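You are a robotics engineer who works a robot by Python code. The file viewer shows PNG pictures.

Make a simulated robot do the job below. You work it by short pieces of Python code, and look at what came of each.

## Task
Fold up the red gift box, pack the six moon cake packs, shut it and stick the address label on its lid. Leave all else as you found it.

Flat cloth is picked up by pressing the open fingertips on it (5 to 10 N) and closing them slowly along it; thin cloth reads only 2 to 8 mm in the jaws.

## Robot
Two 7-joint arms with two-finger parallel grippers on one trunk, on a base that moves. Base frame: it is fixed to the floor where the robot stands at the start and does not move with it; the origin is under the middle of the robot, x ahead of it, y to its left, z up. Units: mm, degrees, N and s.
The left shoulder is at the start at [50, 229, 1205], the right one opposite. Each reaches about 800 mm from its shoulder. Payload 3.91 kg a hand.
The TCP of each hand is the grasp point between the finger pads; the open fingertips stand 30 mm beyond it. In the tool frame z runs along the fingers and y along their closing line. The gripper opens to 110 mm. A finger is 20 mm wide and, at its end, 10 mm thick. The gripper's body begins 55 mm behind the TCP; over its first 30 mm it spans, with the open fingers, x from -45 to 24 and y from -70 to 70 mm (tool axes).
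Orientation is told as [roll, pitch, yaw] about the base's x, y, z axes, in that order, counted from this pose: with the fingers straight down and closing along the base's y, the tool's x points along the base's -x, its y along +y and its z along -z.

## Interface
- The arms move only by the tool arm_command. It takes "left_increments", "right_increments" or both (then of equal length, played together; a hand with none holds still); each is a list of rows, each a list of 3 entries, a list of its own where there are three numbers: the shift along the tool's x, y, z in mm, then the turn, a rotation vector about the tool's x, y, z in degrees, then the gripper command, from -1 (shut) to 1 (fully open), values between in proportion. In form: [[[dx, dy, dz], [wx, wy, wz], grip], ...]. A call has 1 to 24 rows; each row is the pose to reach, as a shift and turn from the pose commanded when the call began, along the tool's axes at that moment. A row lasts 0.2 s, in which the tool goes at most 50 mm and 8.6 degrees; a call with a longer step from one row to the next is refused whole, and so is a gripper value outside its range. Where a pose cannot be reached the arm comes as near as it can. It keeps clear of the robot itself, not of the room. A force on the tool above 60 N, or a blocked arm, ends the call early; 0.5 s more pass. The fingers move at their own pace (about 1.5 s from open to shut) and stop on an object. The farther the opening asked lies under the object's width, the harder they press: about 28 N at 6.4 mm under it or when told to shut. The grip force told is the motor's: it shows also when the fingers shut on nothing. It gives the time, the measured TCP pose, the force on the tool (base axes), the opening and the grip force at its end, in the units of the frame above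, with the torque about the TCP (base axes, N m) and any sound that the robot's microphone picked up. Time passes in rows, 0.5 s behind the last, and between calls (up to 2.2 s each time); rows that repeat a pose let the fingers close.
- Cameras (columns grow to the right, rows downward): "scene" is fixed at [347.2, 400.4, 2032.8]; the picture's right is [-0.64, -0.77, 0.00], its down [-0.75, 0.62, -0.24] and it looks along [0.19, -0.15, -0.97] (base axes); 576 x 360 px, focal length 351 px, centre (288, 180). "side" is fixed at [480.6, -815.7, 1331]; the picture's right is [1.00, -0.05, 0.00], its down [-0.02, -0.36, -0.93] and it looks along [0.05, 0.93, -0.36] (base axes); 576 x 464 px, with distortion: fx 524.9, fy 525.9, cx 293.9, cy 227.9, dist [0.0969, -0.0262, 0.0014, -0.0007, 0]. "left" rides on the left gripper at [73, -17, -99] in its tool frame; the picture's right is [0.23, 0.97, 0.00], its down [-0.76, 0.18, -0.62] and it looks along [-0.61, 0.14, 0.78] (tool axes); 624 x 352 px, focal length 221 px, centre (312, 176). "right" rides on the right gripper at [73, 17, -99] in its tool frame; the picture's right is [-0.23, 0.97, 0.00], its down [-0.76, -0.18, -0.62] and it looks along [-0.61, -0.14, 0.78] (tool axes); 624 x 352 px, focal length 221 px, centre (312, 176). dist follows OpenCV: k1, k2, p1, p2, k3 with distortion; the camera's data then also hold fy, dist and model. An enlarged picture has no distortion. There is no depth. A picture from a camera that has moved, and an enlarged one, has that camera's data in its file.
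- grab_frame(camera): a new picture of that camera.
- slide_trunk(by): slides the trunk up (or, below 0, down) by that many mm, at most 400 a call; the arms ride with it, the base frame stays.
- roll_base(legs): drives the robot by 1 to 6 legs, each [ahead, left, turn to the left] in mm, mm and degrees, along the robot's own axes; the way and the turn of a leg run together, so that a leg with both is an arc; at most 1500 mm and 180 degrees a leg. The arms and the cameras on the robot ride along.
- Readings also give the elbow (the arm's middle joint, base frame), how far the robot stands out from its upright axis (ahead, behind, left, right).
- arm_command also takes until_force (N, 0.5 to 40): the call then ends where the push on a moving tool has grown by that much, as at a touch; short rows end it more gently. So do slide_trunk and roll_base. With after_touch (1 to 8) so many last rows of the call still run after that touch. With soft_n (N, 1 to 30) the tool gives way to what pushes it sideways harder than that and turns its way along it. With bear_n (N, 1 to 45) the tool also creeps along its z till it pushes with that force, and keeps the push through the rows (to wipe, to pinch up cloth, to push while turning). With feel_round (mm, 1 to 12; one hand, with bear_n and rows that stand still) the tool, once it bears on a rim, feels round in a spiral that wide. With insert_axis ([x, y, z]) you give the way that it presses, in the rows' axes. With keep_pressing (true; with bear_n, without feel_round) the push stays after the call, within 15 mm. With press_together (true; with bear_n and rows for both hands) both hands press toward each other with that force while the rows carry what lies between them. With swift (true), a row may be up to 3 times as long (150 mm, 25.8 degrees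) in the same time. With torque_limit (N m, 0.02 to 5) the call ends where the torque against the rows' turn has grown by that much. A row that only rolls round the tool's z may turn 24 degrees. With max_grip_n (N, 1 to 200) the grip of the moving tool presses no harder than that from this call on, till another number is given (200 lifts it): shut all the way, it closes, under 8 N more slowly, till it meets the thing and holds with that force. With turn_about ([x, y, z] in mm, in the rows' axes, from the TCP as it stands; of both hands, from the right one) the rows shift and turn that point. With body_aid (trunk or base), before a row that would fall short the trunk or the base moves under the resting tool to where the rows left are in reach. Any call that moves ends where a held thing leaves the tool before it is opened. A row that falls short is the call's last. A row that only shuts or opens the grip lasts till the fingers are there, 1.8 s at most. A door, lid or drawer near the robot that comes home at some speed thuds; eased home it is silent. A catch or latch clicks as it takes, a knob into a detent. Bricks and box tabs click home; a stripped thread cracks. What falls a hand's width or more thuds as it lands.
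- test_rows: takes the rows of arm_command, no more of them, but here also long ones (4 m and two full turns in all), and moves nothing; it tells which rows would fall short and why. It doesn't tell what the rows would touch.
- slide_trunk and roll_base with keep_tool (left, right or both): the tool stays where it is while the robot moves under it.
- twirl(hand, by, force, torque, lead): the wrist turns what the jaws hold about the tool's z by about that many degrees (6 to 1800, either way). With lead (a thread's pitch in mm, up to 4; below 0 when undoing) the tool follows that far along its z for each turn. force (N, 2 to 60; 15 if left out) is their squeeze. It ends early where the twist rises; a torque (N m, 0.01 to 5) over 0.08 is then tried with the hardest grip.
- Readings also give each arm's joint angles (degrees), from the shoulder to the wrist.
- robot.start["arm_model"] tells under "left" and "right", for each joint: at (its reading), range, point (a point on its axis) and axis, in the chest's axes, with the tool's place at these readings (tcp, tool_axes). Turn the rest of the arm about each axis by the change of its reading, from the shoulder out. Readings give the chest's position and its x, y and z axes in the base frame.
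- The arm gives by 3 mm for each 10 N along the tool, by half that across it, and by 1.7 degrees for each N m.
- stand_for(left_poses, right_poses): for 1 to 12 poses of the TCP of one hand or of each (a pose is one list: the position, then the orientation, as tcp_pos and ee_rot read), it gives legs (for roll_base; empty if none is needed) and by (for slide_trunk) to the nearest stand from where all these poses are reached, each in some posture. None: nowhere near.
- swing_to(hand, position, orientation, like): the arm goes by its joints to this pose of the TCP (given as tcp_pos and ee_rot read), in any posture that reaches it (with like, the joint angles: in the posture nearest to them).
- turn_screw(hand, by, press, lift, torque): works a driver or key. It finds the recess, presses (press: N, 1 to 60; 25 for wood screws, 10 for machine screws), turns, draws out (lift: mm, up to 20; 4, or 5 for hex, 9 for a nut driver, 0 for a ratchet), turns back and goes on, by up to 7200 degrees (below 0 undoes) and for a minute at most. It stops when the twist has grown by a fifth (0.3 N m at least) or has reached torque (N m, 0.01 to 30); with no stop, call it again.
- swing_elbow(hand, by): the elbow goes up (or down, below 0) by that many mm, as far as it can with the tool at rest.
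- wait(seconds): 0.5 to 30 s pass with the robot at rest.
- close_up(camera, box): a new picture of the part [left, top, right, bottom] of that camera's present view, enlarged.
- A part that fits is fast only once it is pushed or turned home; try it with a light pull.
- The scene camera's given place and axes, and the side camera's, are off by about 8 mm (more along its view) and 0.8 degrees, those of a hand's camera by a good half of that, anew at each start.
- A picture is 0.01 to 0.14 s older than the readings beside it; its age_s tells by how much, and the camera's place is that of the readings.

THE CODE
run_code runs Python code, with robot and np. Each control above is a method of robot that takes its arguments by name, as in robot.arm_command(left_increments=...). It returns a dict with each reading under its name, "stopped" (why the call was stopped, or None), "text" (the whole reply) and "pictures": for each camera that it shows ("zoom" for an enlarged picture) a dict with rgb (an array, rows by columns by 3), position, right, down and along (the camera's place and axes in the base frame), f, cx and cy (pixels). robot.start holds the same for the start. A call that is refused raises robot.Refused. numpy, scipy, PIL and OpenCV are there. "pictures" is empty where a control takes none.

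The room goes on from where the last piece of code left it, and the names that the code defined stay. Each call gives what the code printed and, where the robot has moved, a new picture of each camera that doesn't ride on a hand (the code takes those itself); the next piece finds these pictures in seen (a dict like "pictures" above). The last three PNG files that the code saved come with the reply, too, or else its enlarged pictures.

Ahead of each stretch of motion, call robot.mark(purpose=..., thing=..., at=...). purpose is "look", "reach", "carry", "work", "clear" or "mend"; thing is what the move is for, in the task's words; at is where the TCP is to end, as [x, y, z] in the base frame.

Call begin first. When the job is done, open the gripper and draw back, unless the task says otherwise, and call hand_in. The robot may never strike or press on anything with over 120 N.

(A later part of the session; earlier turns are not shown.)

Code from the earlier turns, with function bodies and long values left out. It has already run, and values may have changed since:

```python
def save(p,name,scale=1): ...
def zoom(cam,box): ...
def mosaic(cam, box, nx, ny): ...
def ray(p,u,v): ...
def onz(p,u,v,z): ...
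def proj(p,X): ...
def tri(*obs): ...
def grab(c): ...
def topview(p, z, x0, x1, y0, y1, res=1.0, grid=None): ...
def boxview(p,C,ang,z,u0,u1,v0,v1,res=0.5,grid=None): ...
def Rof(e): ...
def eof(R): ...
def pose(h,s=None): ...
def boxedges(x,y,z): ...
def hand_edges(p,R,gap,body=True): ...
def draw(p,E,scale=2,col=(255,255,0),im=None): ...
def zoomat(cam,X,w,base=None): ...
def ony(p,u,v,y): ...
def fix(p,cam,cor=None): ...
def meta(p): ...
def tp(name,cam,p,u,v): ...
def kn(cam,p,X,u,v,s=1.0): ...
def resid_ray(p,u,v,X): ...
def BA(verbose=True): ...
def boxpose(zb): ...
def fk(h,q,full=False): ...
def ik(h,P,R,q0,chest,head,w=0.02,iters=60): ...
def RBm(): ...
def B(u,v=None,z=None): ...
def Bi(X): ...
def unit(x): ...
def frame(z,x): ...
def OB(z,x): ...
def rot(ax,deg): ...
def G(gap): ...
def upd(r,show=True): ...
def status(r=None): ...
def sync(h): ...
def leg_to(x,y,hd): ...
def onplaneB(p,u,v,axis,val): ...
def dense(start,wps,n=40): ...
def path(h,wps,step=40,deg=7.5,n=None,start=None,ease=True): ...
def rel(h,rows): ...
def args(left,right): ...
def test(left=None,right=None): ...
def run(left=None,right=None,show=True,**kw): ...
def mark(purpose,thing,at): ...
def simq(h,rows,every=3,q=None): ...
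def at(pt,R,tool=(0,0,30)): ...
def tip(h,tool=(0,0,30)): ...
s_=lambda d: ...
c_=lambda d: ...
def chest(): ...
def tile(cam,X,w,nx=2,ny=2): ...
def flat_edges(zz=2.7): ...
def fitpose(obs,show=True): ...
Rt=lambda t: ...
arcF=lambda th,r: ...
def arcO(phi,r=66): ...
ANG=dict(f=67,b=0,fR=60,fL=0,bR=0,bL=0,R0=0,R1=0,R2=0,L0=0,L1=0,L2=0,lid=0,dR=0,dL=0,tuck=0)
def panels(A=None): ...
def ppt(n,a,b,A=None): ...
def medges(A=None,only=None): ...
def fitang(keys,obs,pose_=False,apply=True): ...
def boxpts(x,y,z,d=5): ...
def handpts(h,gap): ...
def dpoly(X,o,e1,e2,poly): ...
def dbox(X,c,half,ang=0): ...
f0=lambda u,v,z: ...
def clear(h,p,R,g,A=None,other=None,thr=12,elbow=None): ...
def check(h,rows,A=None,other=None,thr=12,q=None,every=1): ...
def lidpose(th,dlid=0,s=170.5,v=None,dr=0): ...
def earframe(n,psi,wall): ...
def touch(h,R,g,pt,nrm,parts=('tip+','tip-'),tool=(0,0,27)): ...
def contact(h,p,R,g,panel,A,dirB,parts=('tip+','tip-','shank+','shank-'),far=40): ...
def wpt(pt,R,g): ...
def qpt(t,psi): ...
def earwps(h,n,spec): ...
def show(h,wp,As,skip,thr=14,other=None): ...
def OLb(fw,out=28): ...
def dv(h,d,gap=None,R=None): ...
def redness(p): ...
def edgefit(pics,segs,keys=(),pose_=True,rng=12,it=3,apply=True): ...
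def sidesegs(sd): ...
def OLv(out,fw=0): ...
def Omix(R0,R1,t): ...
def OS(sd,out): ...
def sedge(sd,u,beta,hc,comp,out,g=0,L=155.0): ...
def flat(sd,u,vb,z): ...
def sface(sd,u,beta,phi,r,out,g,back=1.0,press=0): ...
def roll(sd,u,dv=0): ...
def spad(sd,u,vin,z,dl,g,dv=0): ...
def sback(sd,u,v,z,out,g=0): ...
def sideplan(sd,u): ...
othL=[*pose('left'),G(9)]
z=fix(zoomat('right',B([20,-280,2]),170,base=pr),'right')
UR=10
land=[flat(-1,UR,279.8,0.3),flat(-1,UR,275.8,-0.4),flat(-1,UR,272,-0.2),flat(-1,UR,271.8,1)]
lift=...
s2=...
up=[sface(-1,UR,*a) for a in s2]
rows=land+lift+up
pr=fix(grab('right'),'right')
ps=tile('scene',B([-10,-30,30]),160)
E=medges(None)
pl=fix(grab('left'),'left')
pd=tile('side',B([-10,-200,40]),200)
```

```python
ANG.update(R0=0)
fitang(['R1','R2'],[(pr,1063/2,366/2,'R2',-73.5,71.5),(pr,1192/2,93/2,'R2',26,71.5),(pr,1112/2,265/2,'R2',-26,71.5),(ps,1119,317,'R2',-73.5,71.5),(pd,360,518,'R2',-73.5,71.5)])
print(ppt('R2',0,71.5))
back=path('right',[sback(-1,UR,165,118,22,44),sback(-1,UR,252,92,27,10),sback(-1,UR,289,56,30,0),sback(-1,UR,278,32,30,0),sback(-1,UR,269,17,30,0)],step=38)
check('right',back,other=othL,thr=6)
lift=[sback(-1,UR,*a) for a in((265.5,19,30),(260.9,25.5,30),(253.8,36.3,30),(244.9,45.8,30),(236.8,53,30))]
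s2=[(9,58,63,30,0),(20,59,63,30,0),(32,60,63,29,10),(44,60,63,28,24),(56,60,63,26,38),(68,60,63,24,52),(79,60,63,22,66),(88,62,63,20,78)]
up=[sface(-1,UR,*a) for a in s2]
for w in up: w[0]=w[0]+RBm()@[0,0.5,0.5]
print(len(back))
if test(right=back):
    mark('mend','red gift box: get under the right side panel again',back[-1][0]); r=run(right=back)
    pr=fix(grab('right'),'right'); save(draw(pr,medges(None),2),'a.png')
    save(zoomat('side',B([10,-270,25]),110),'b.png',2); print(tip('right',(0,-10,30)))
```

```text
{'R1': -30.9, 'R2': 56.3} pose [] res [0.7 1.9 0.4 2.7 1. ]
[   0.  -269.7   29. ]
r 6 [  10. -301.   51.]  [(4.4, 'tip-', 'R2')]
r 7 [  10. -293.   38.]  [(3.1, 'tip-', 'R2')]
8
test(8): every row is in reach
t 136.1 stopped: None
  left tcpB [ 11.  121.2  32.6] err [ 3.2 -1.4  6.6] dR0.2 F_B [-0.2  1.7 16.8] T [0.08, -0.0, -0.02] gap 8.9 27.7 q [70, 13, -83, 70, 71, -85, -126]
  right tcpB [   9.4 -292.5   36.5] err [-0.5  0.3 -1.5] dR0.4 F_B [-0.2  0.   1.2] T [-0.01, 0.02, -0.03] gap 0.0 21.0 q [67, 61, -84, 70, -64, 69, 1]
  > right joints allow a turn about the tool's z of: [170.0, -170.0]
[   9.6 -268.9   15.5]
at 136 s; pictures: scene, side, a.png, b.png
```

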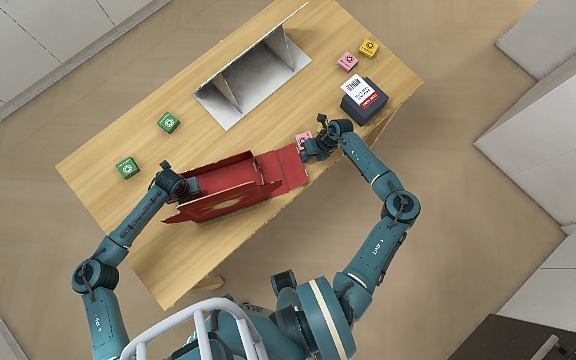

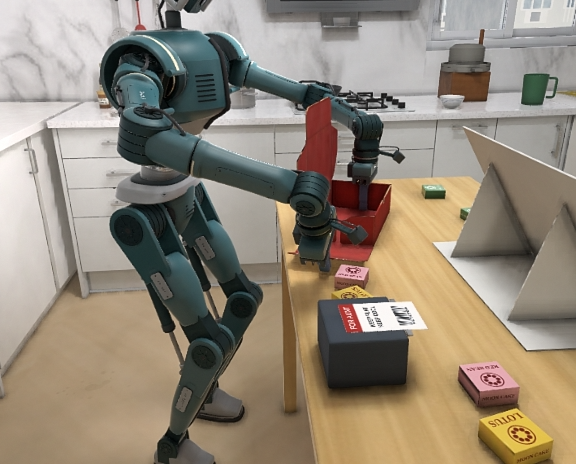

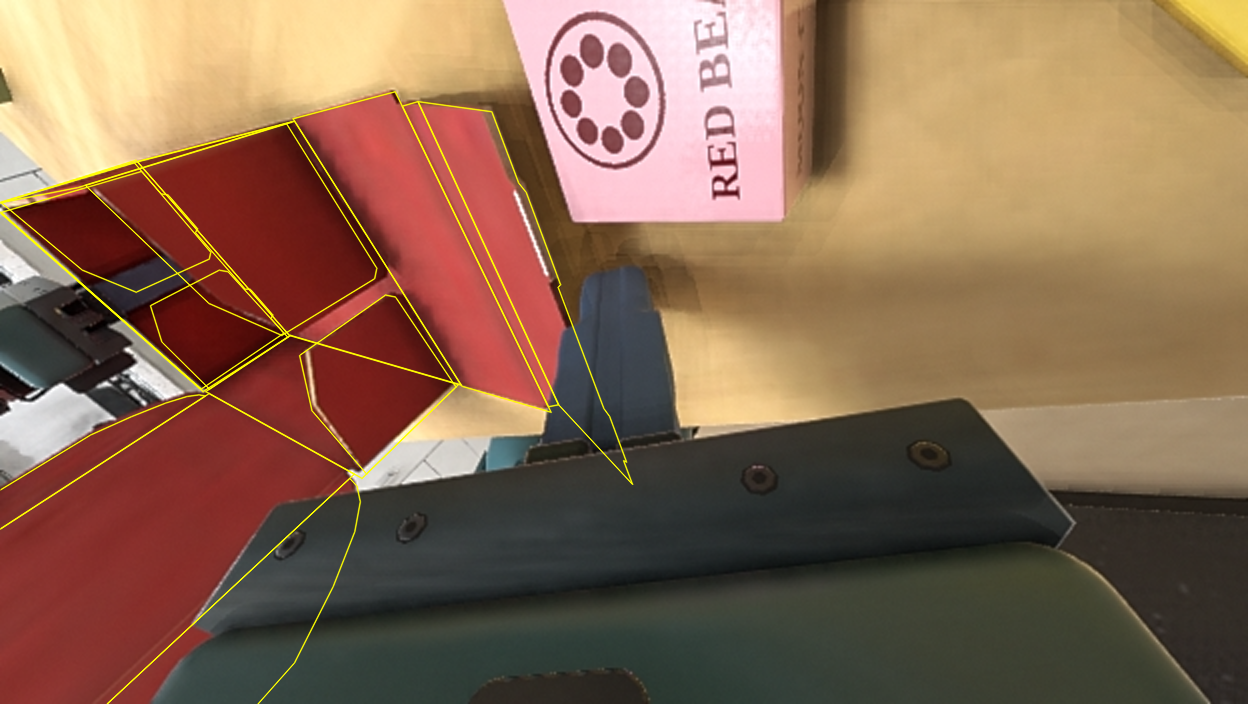

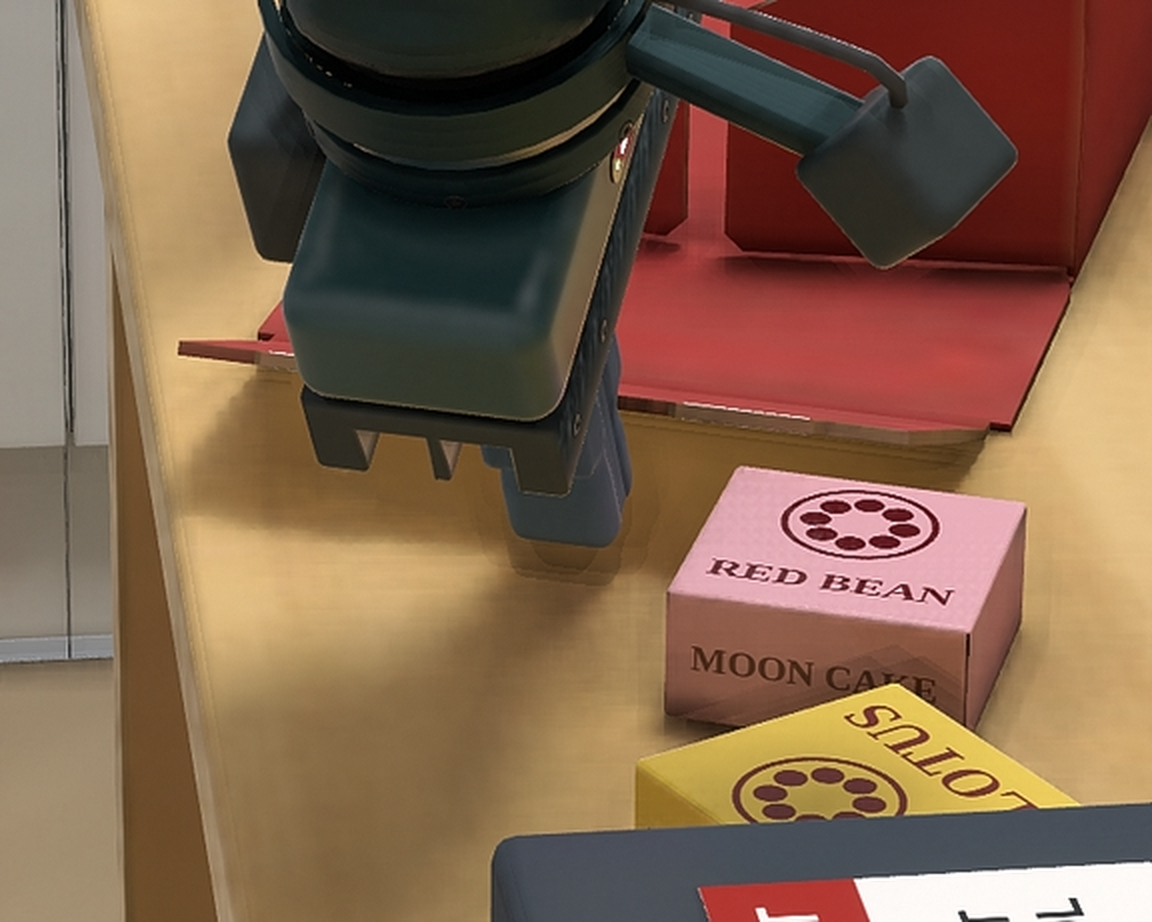

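```python
lift=[sback(-1,UR,*a) for a in((264.5,18.5,30),(259.8,25,30),(252.8,35.5,30),(244,45,30),(236,52.5,30))]
s2=[(9,58,62,30,0),(20,59,62,30,0),(32,60,62,29,10),(44,60,62,28,24),(56,60,62,26,38),(68,60,62,24,52),(79,60,62,22,66),(88,62,62,20,78)]
up=[sface(-1,UR,*a) for a in s2]
for w in up: w[0]=w[0]+RBm()@[0,0.5,0.5]
rows=lift+up
if test(right=rows):
    mark('work','red gift box: raise right side wall',rows[-1][0])
    r=run(right=rows); print(tip('right',(0,-49,30)))
ANG.update(R0=88,R1=31,R2=31,fR=90,bR=90,lid=1)
pr=fix(grab('right'),'right'); ps=tile('scene',B([-10,-30,30]),160)
E=medges(None); save(draw(pr,E,2),'a.png'); save(draw(ps,E,1),'b.png'); pl=fix(grab('left'),'left'); save(pl,'c.png',2)
```

```text
test(13): every row is in reach
t 139.2 stopped: None
  left tcpB [ 11.  121.2  32.6] err [ 3.2 -1.4  6.6] dR0.2 F_B [-1.4  1.9 17.9] T [0.06, -0.1, -0.02] gap 8.9 28.4 q [70, 13, -83, 70, 71, -85, -126]
  right tcpB [   8.5 -130.5  124.8] err [-1.1  1.2  0.6] dR0.6 F_B [1.  0.2 2. ] T [0.14, 0.01, 0.01] gap 77.6 0.3 q [81, 51, -87, 92, -81, 72, 41]
  > right joints allow a turn about the tool's z of: [130.0, -210.0]
[  8.7 -74.2 113.6]
at 139 s; pictures: scene, side, a.png, b.png, c.png
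```

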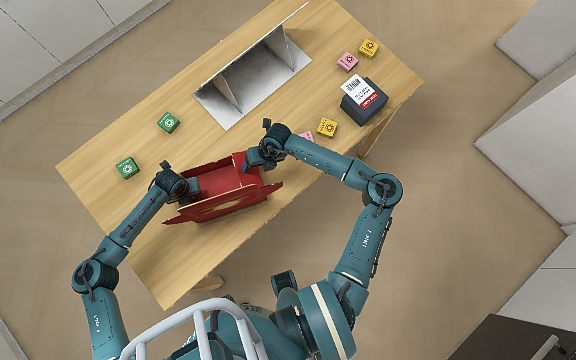

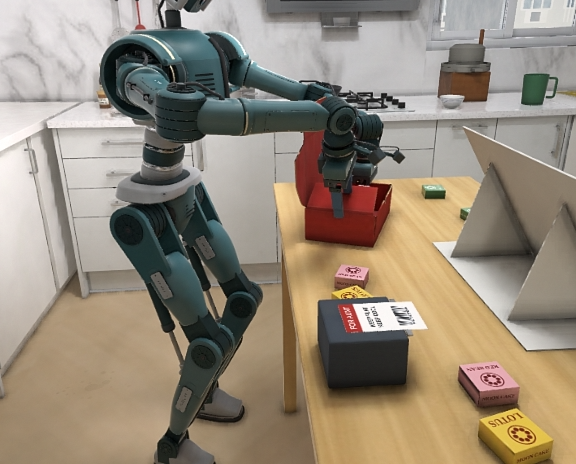

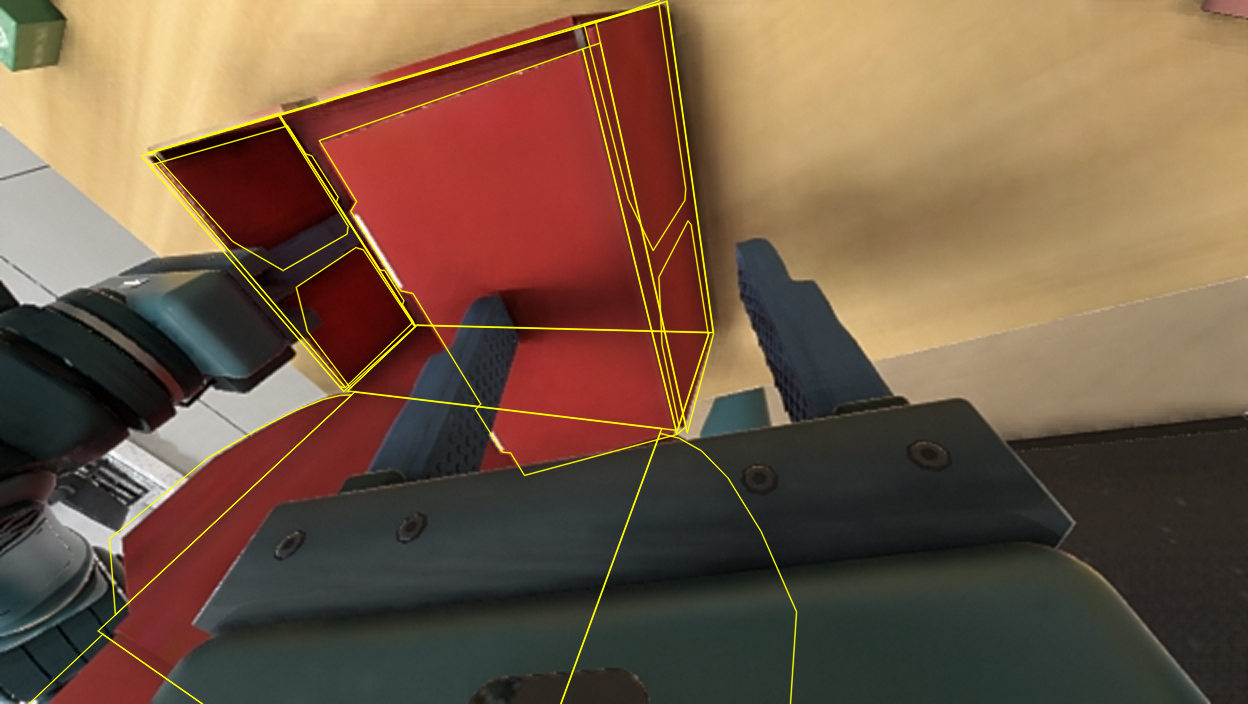

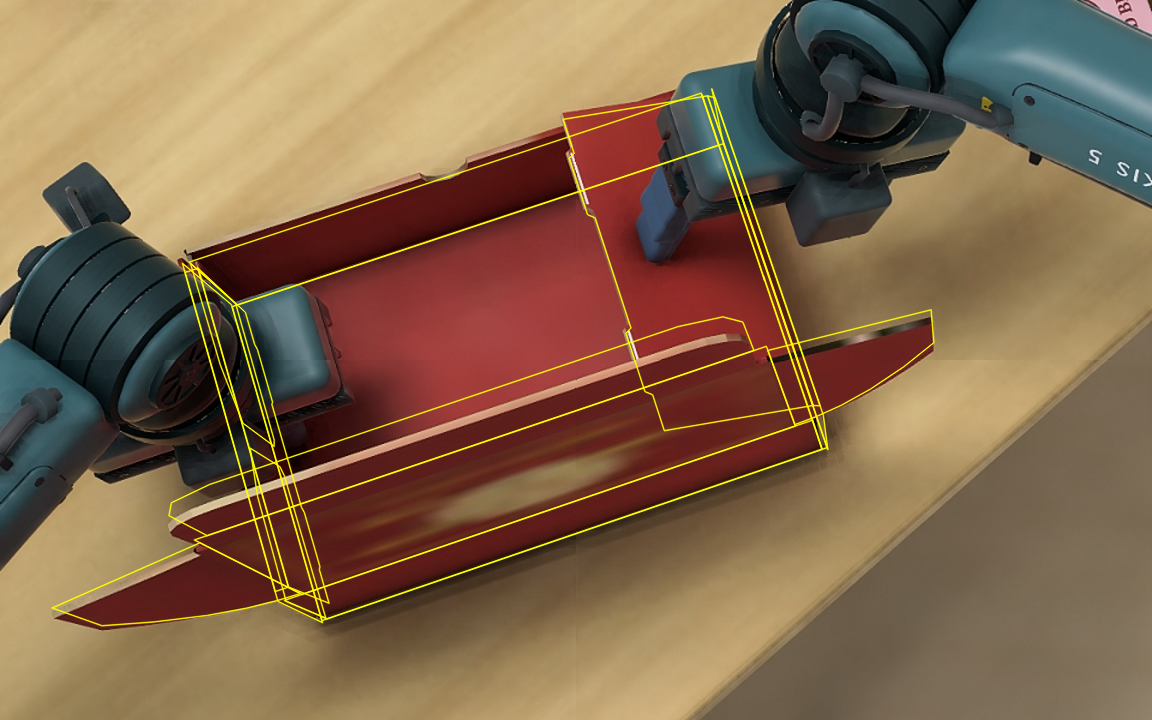

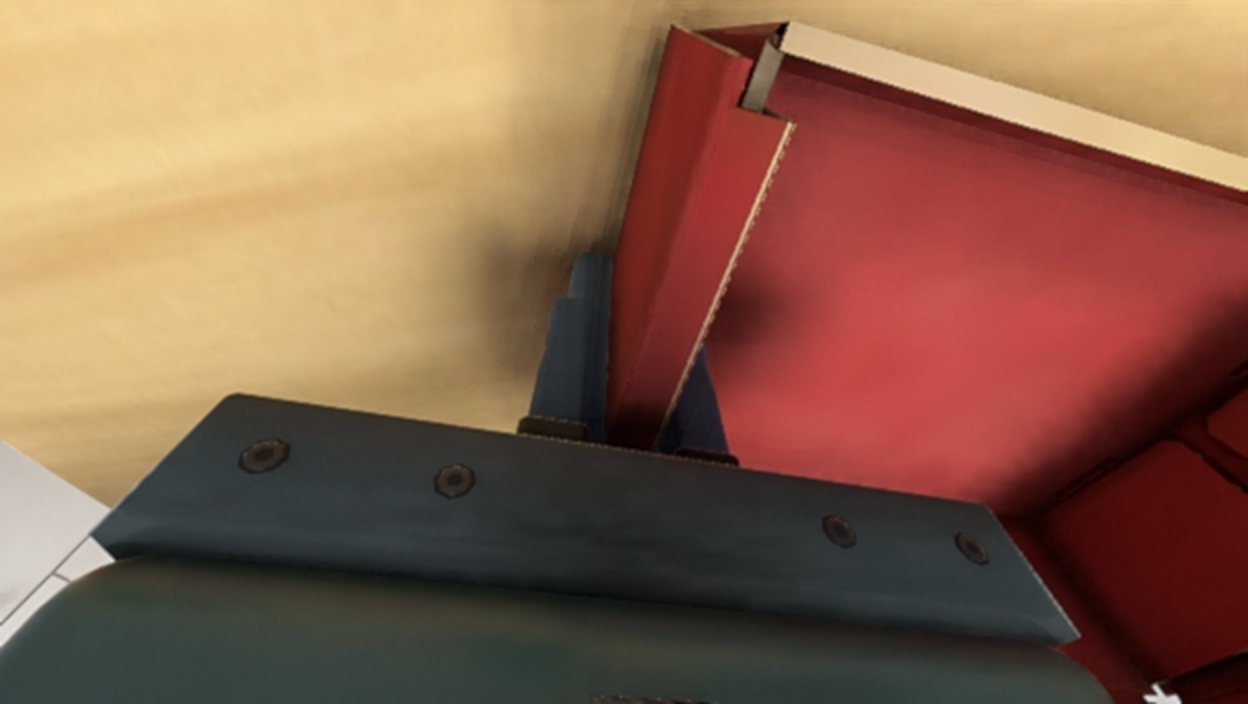

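```python
dn=[];A3=[]
for phi,r_,out,g,back_ in((76,63,13,73,1),(90,55,6,68.5,0),(104,59,2,64.5,0),(118,63.5,0,60.5,0),(132,68,0,55.5,0),(146,71,-1,47,0),(158,73.3,-2,37.5,0)):
    dn.append(sface(-1,UR,90,phi,r_,out,g,back_,press=.5));A3.append({'R0':90,'R1':phi/2,'R2':phi/2})
    print(phi,np.round(Bi(dn[-1][0]+dn[-1][1]@[0,g/2,30]),1),np.round(Bi(dn[-1][0]+dn[-1][1]@[0,-g/2,30]),1))
fin=[spad(-1,UR,*a) for a in((93.5,11.5,2,33.8),(100.2,10.8,1.8,27),(107.4,10.8,1.2,19),(115.6,11,.5,10),(120.5,11,0,0),(120.5,11,0,0))]
rows=dn+fin
for w in rows: w[0]=w[0]+RBm()@[0,-0.3,0.8]
ANG['lid']=0
show('right',rows[:-2],A3+[A3[-1]]*4,['R2','table','R0','R1','base','fR','bR'],other=othL,thr=15)
if test(right=rows):
    mark('work','red gift box: roll right inner wall over the ears and press it out',rows[-1][0])
    r=run(right=rows); print(tip('right'))
pl=fix(grab('left'),'left'); save(pl,'a.png',2); pr=fix(grab('right'),'right'); save(pr,'b.png',2)
```

```text
76 [  10.  -145.6   78.5] [ 10.  -74.4  94.9]
90 [  10.  -138.4   75.8] [ 10.  -70.3  82.9]
104 [  10.  -131.6   67.3] [ 10.  -67.1  69.5]
118 [  10.  -127.7   54.7] [ 10.  -67.2  54.7]
132 [  10.  -126.9   39.4] [ 10.  -71.4  39.4]
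146 [  10.  -127.7   27. ] [ 10.  -80.7  26.2]
158 [  10.  -129.1   18.2] [ 10.  -91.6  16.9]
{'R0': 90, 'R1': 38.0, 'R2': 38.0} [  10. -110.   88.] q [83, 46, -90, 91, -86, 76, 46]  []
{'R0': 90, 'R1': 45.0, 'R2': 45.0} [  10. -105.   80.] q [85, 42, -93, 90, -90, 79, 51]  []
{'R0': 90, 'R1': 52.0, 'R2': 52.0} [  10. -100.   69.] q [85, 39, -95, 89, -93, 80, 54]  []
{'R0': 90, 'R1': 59.0, 'R2': 59.0} [ 10. -98.  55.] q [84, 37, -96, 88, -94, 80, 55]  []
{'R0': 90, 'R1': 66.0, 'R2': 66.0} [ 10. -99.  40.] q [83, 37, -97, 87, -95, 79, 54]  []
{'R0': 90, 'R1': 73.0, 'R2': 73.0} [  10. -105.   27.] q [82, 36, -98, 86, -96, 78, 54]  []
{'R0': 90, 'R1': 79.0, 'R2': 79.0} [  10. -111.   18.] q [81, 36, -98, 86, -97, 78, 54]  []
{'R0': 90, 'R1': 79.0, 'R2': 79.0} [  10. -111.   13.] q [81, 36, -99, 85, -98, 77, 54]  []
{'R0': 90, 'R1': 79.0, 'R2': 79.0} [  10. -114.   12.] q [81, 37, -99, 86, -98, 77, 54]  []
{'R0': 90, 'R1': 79.0, 'R2': 79.0} [  10. -117.   12.] q [81, 37, -98, 86, -97, 76, 53]  []
{'R0': 90, 'R1': 79.0, 'R2': 79.0} [  10. -121.   12.] q [80, 38, -98, 86, -97, 76, 52]  []
test(13): every row is in reach
t 142.1 stopped: None
  left tcpB [ 11.  121.   32.6] err [ 3.1 -1.6  6.6] dR0.3 F_B [-1.1  0.6 16.3] T [0.08, -0.03, 0.02] gap 8.9 28.3 q [70, 13, -83, 70, 71, -85, -126]
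  right tcpB [   8.9 -119.2   40.5] err [-0.5  1.9 -1.3] dR0.3 F_B [1.6 5.5 0.3] T [-0.2, 0.19, -0.06] gap 8.7 25.4 q [79, 38, -97, 86, -98, 76, 52]
  > right joints allow a turn about the tool's z of: [120.0, -220.0]
[   8.9 -119.3   10.5]
at 142 s; pictures: scene, side, a.png, b.png
```

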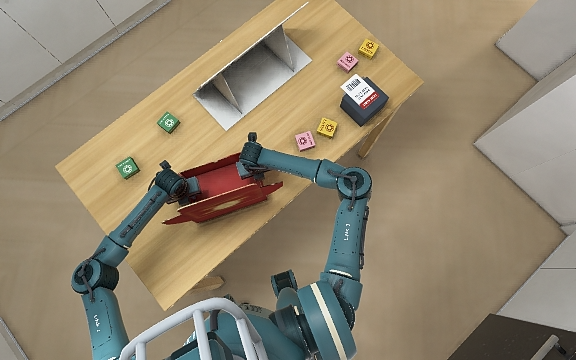

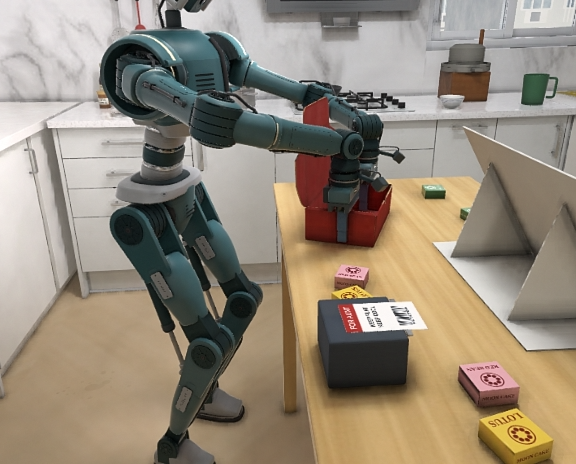

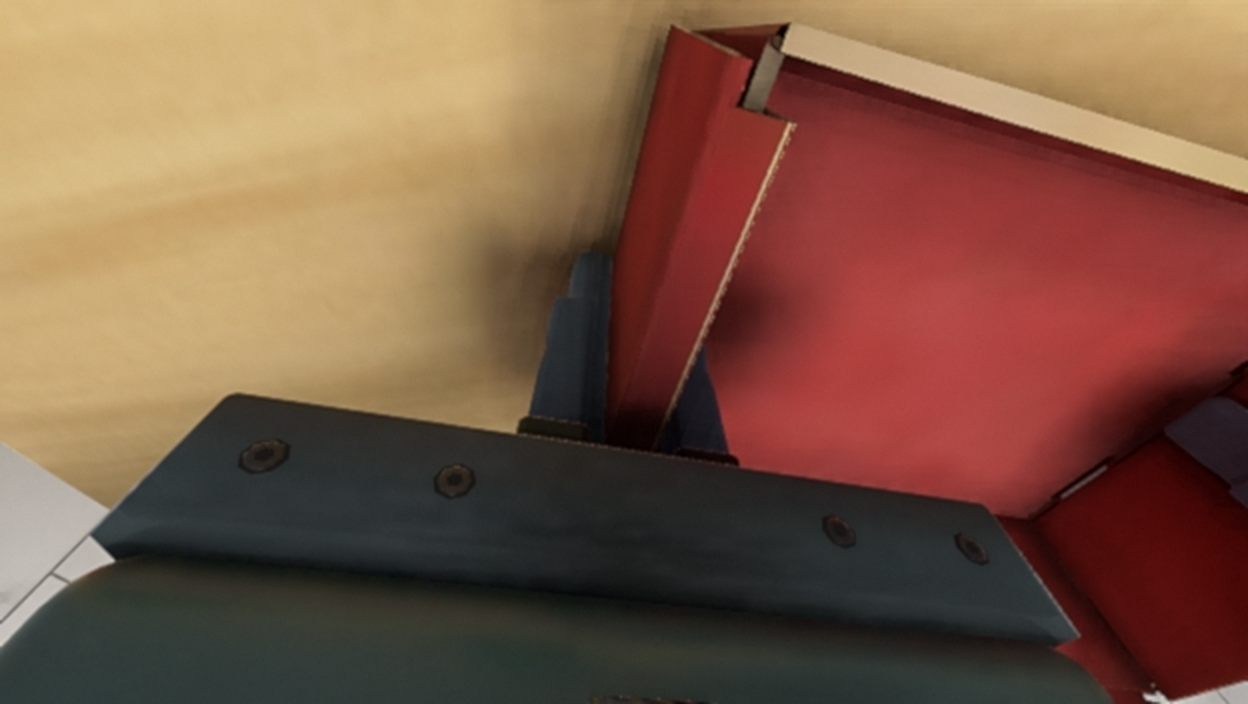

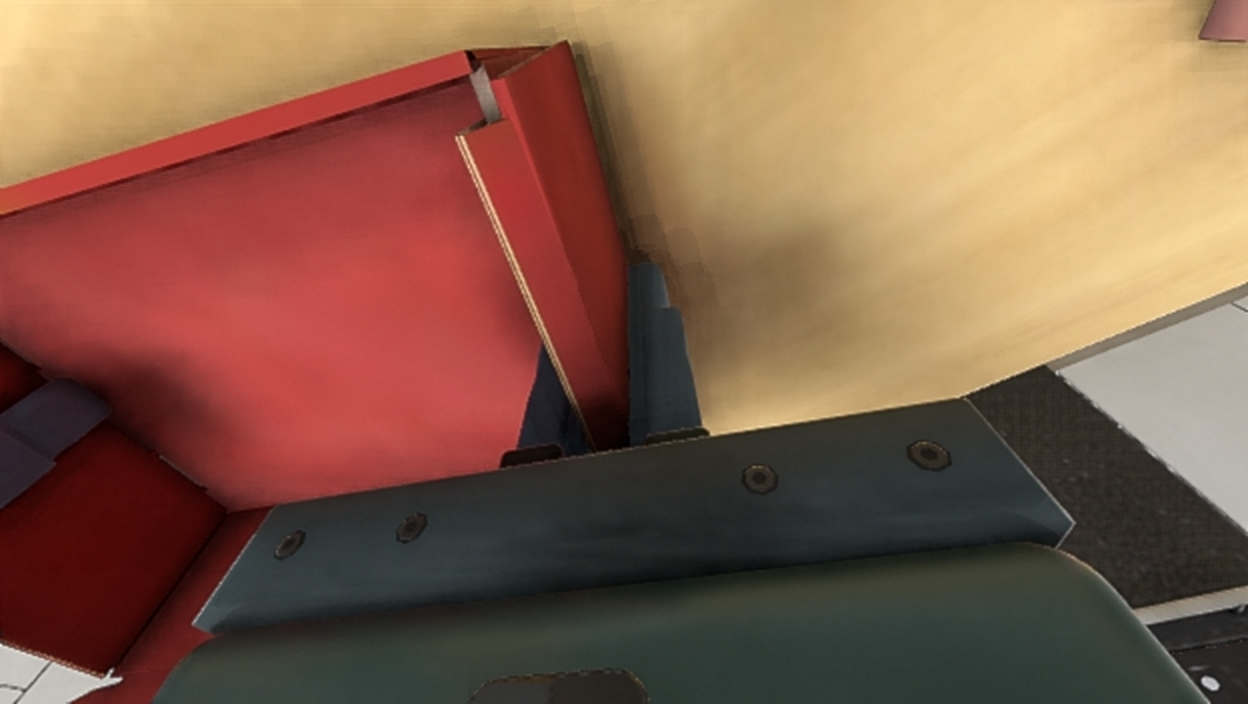

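```python
W=[dv('right',[0,2,-d]) for d in(1.5,6,10,13.5,15,15)]
mark('work','red gift box: press right wall top down, tabs into slots',W[-1][0])
r=run(right=W,max_grip_n=12); print(tip('right'))
pl=fix(grab('left'),'left'); pr=fix(grab('right'),'right')
save(fix(zoomat('left',B([-10,-116,5]),150,base=pl),'left'),'a.png',2); save(fix(zoomat('right',B([-10,116,5]),150,base=pr),'right'),'b.png',2)
ps=tile('scene',B([60,-150,20]),400,3,3); save(ps,'c.png')
```

```text
t 143.6 stopped: None
  left tcpB [ 11.  120.9  32.6] err [ 3.1 -1.7  6.6] dR0.3 F_B [ 3.   0.3 15.8] T [0.02, -0.03, -0.01] gap 8.9 28.2 q [70, 13, -83, 70, 71, -85, -126]
  right tcpB [  11.1 -119.3   34.5] err [ 0.8 -0.9  7.7] dR0.5 F_B [-3.4 -1.8 16.8] T [-0.05, 0.07, 0.04] gap 9.2 12.7 q [79, 38, -97, 85, -98, 75, 52]
  > right joints allow a turn about the tool's z of: [120.0, -220.0]
[  11.3 -119.5    4.5]
at 144 s; pictures: scene, side, a.png, b.png, c.png
```

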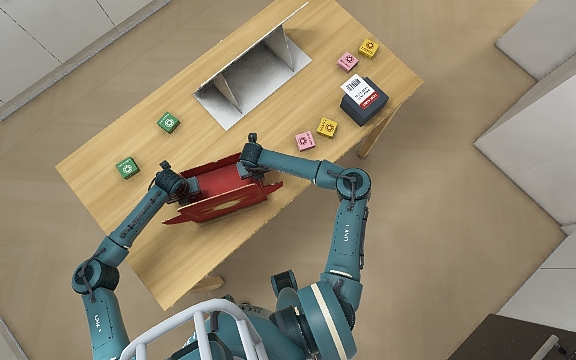

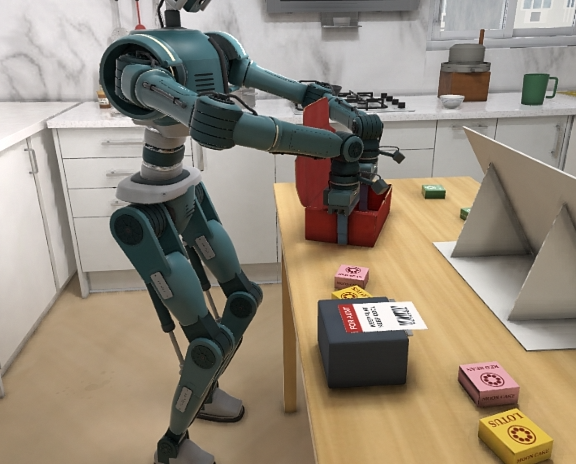

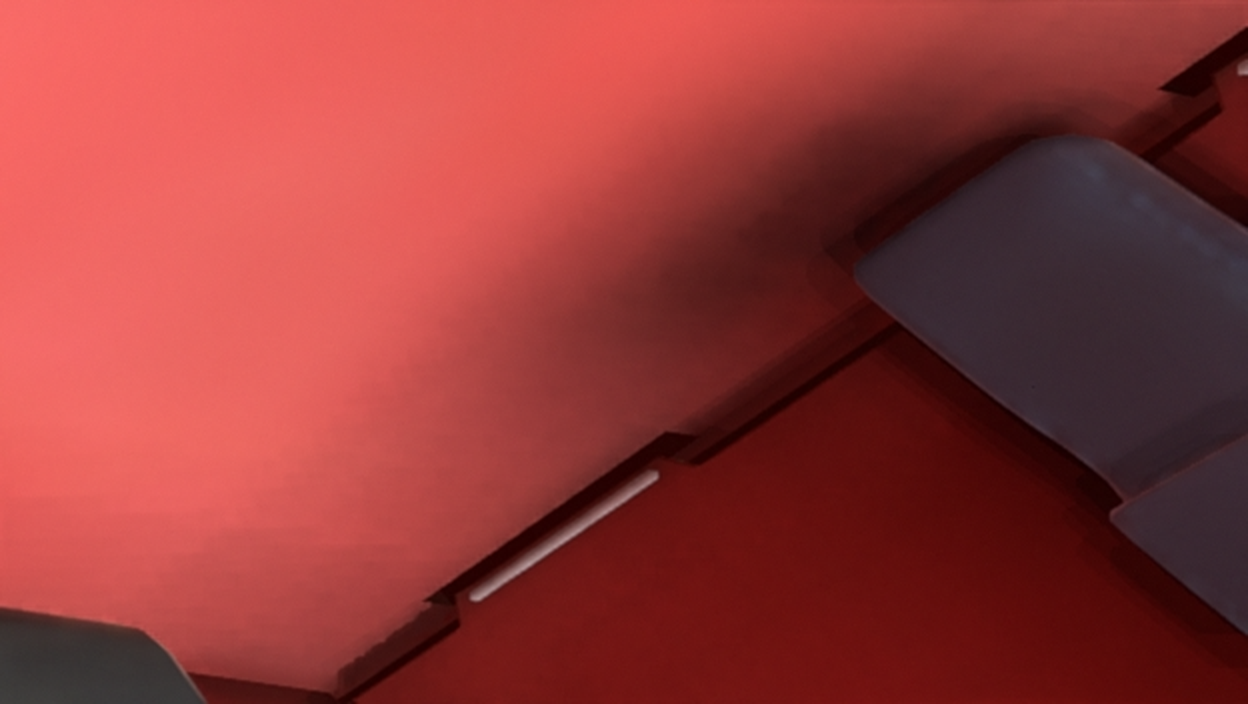

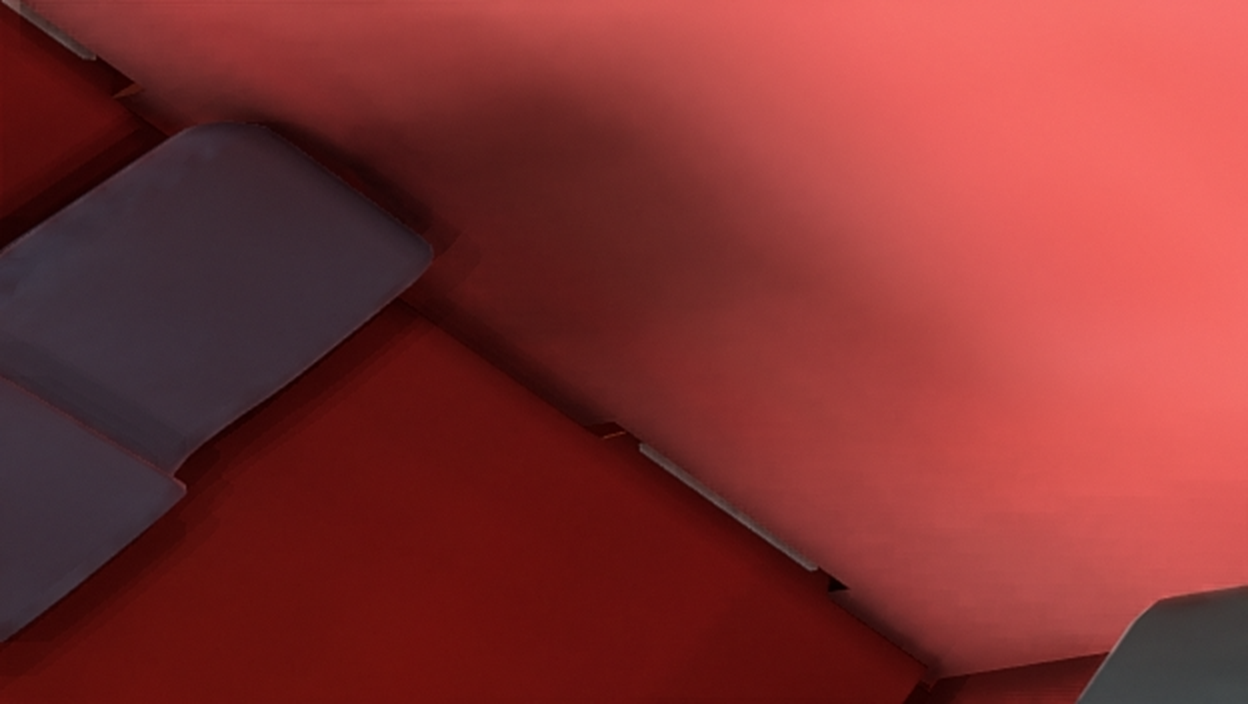

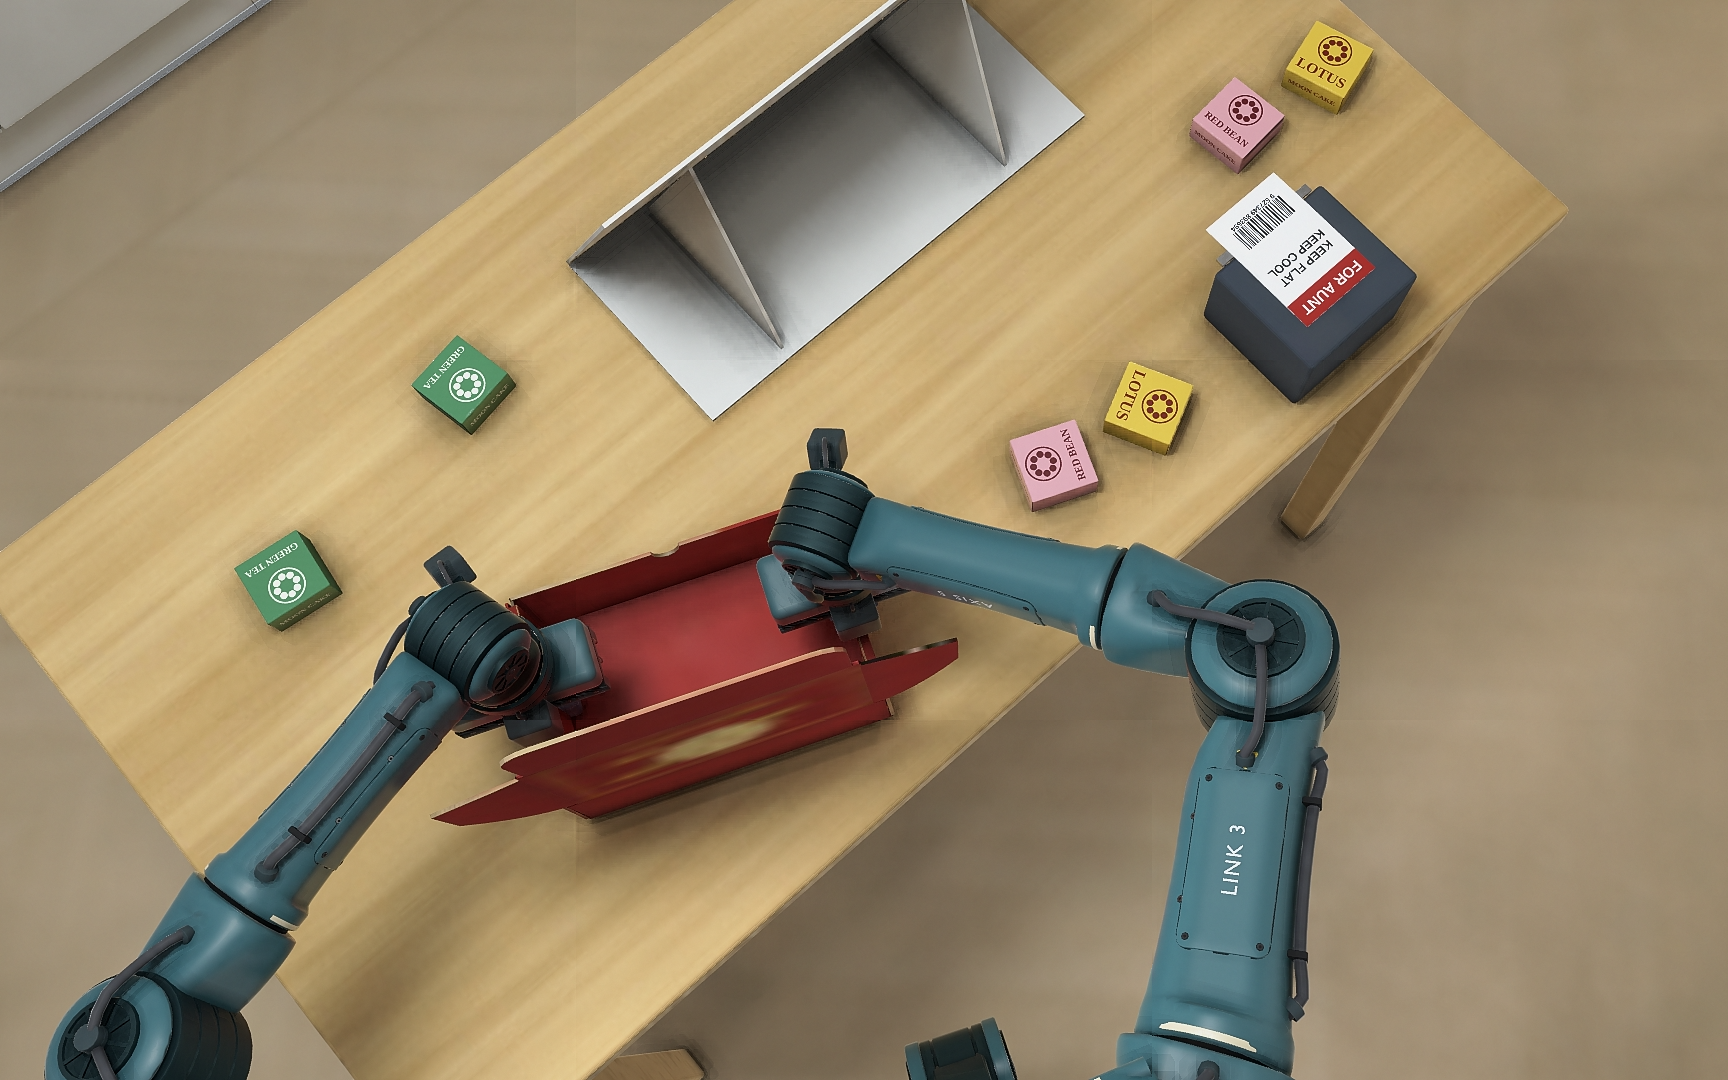

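```python
def pitched(p,u,zc,g,v=-119.3):
    R=OB([-s_(p),0,-c_(p)],[1,0,0]);return [at([u,v,zc],R,(10,0,30)),R,G(g)]
W=[pitched(0,21,2,9,-118.8),pitched(2,20,7,13.5,-117.8),pitched(9,16,10.5,13.5,-117.8),pitched(16,12,13.5,13.5,-117.8),pitched(23,8.5,15.5,0),pitched(23,8.5,15.5,0)]
W[0][2]=-1
W+=[pitched(23,8.5,15.5-d,0) for d in(4,9,14,18.5,18.5)]
for w in W: print(np.round(Bi(w[0]+w[1]@[24,0,-55]),1),end=' ')
print(); ANG.update(R0=90,R1=90,R2=90)
show('right',W[1:5]+W[-1:],[{}]*5,['R2','table','R0','R1','base','fR','bR'],other=othL,thr=20)
if test(right=W):
    mark('work','red gift box: press right wall top down, tabs into slots',W[-1][0])
    r=run(right=W,max_grip_n=7); print(tip('right',(10,0,30)),tip('right',(24,0,-55)))
pl=fix(grab('left'),'left')
save(fix(zoomat('left',B([-10,-116,5]),150,base=pl),'left'),'a.png',2); save(zoomat('side',B([20,-120,60]),110),'b.png',2)
```

```text
[  35.  -118.8   87. ] [  37.  -117.8   91.5] [  43.1 -117.8   92.3] [  48.9 -117.8   91.3] [  54.6 -119.3   88.3] [  54.6 -119.3   88.3] [  54.6 -119.3   84.3] [  54.6 -119.3   79.3] [  54.6 -119.3   74.3] [  54.6 -119.3   69.8] [  54.6 -119.3   69.8] 
{} [  10. -118.    7.] q [79, 37, -97, 83, -96, 77, 50]  [(12.2, 'body', 'R0'), (12.2, 'body', 'R1'), (12.2, 'body', 'R2'), (17.1, 'fore', 'dR')]
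{} [   6. -118.   12.] q [79, 34, -96, 77, -89, 82, 45]  [(13.0, 'body', 'R0'), (13.0, 'body', 'R1'), (13.0, 'body', 'R2'), (18.9, 'body', 'fR')]
{} [   2. -118.   16.] q [79, 31, -96, 69, -84, 88, 41]  [(12.0, 'body', 'R1'), (12.1, 'body', 'R0'), (12.1, 'body', 'R2'), (17.7, 'body', 'fR')]
{} [  -1. -119.   19.] q [79, 27, -96, 60, -80, 94, 36]  [(9.0, 'body', 'R1'), (9.1, 'body', 'R2'), (9.3, 'body', 'R0'), (14.2, 'body', 'fR')]
{} [  -1. -119.    1.] q [77, 26, -96, 58, -81, 93, 35]  [(-0.1, 'body', 'R1'), (0.3, 'body', 'fR'), (0.4, 'body', 'R2'), (1.4, 'body', 'R0')]
test(11): every row is in reach
t 146.2 stopped: None
  left tcpB [ 11.3 120.5  33.4] err [ 3.2 -2.2  7.4] dR0.4 F_B [ 2.6 -2.2 15.3] T [0.08, 0.1, -0.17] gap 8.9 27.8 q [70, 13, -83, 70, 71, -85, -127]
  right tcpB [  11.9 -121.2   36.7] err [ 0.1 -2.1  8.2] dR1.0 F_B [-5.  -3.9 19.8] T [-0.15, -0.52, 0.04] gap 9.2 7.2 q [77, 26, -95, 59, -81, 93, 36]
  > right joints allow a turn about the tool's z of: [140.0, -200.0]
[   9.9 -121.2    5.1] [  54.7 -121.2   78.7]
at 146 s; pictures: scene, side, a.png, b.png
```

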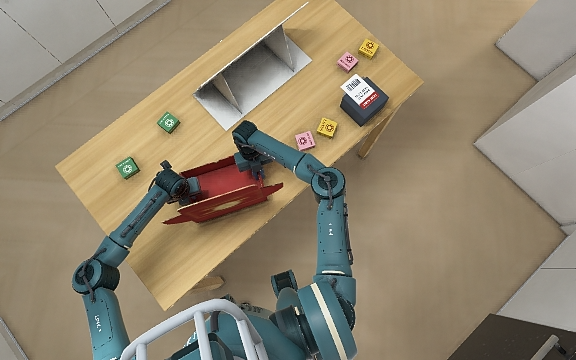

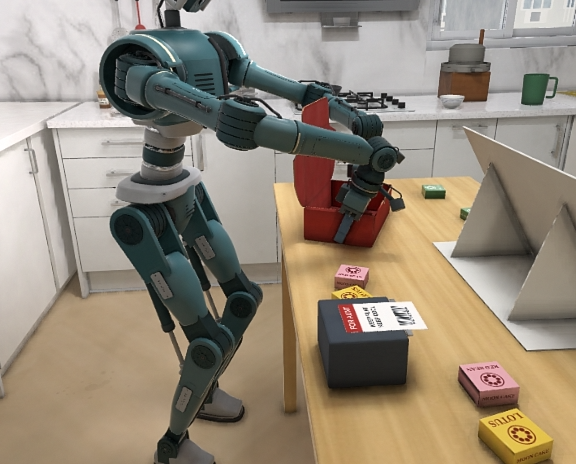

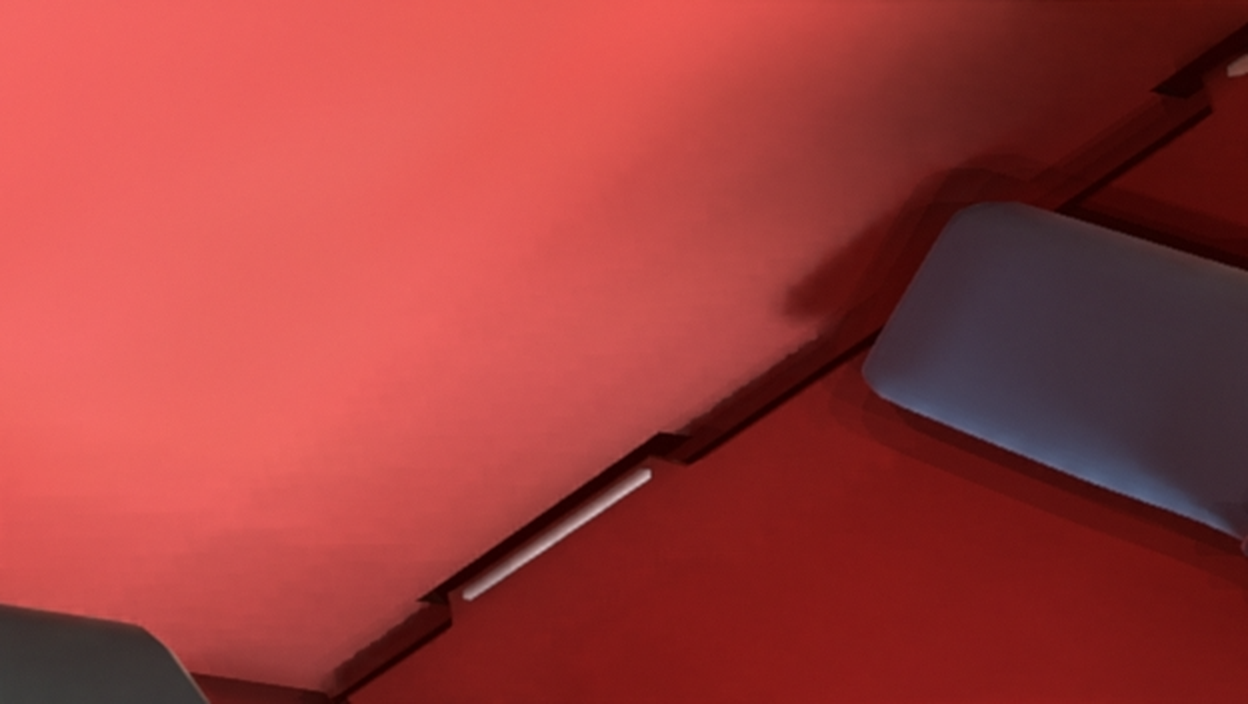

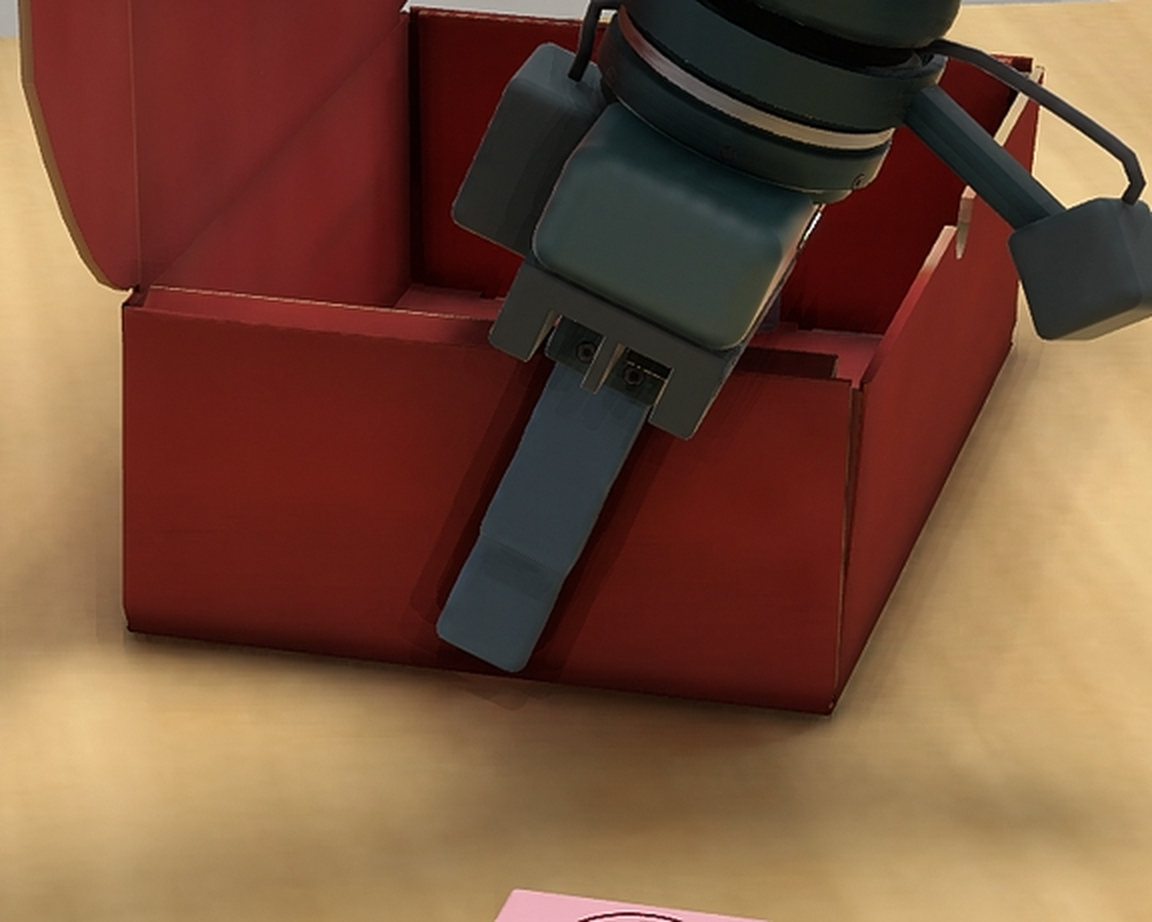

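```python
z1=fix(zoomat('left',B([-42,-116,4]),70,base=pl),'left'); save(np.clip(z1['rgb'].astype(float)*[1.3,2.6,2.6],0,255).astype(np.uint8),'a.png',2)
pr=fix(grab('right'),'right'); save(pr,'b.png',2)
z2=fix(zoomat('right',B([76,-120,77]),130,base=pr),'right'); save(z2,'c.png',2)
print(Bi(pl['position']),Bi(pr['position']))
```

```text
[ 79.2 136.7 127. ] [ 117.5 -138.8   99. ]
at 146 s; pictures: a.png, b.png, c.png
```

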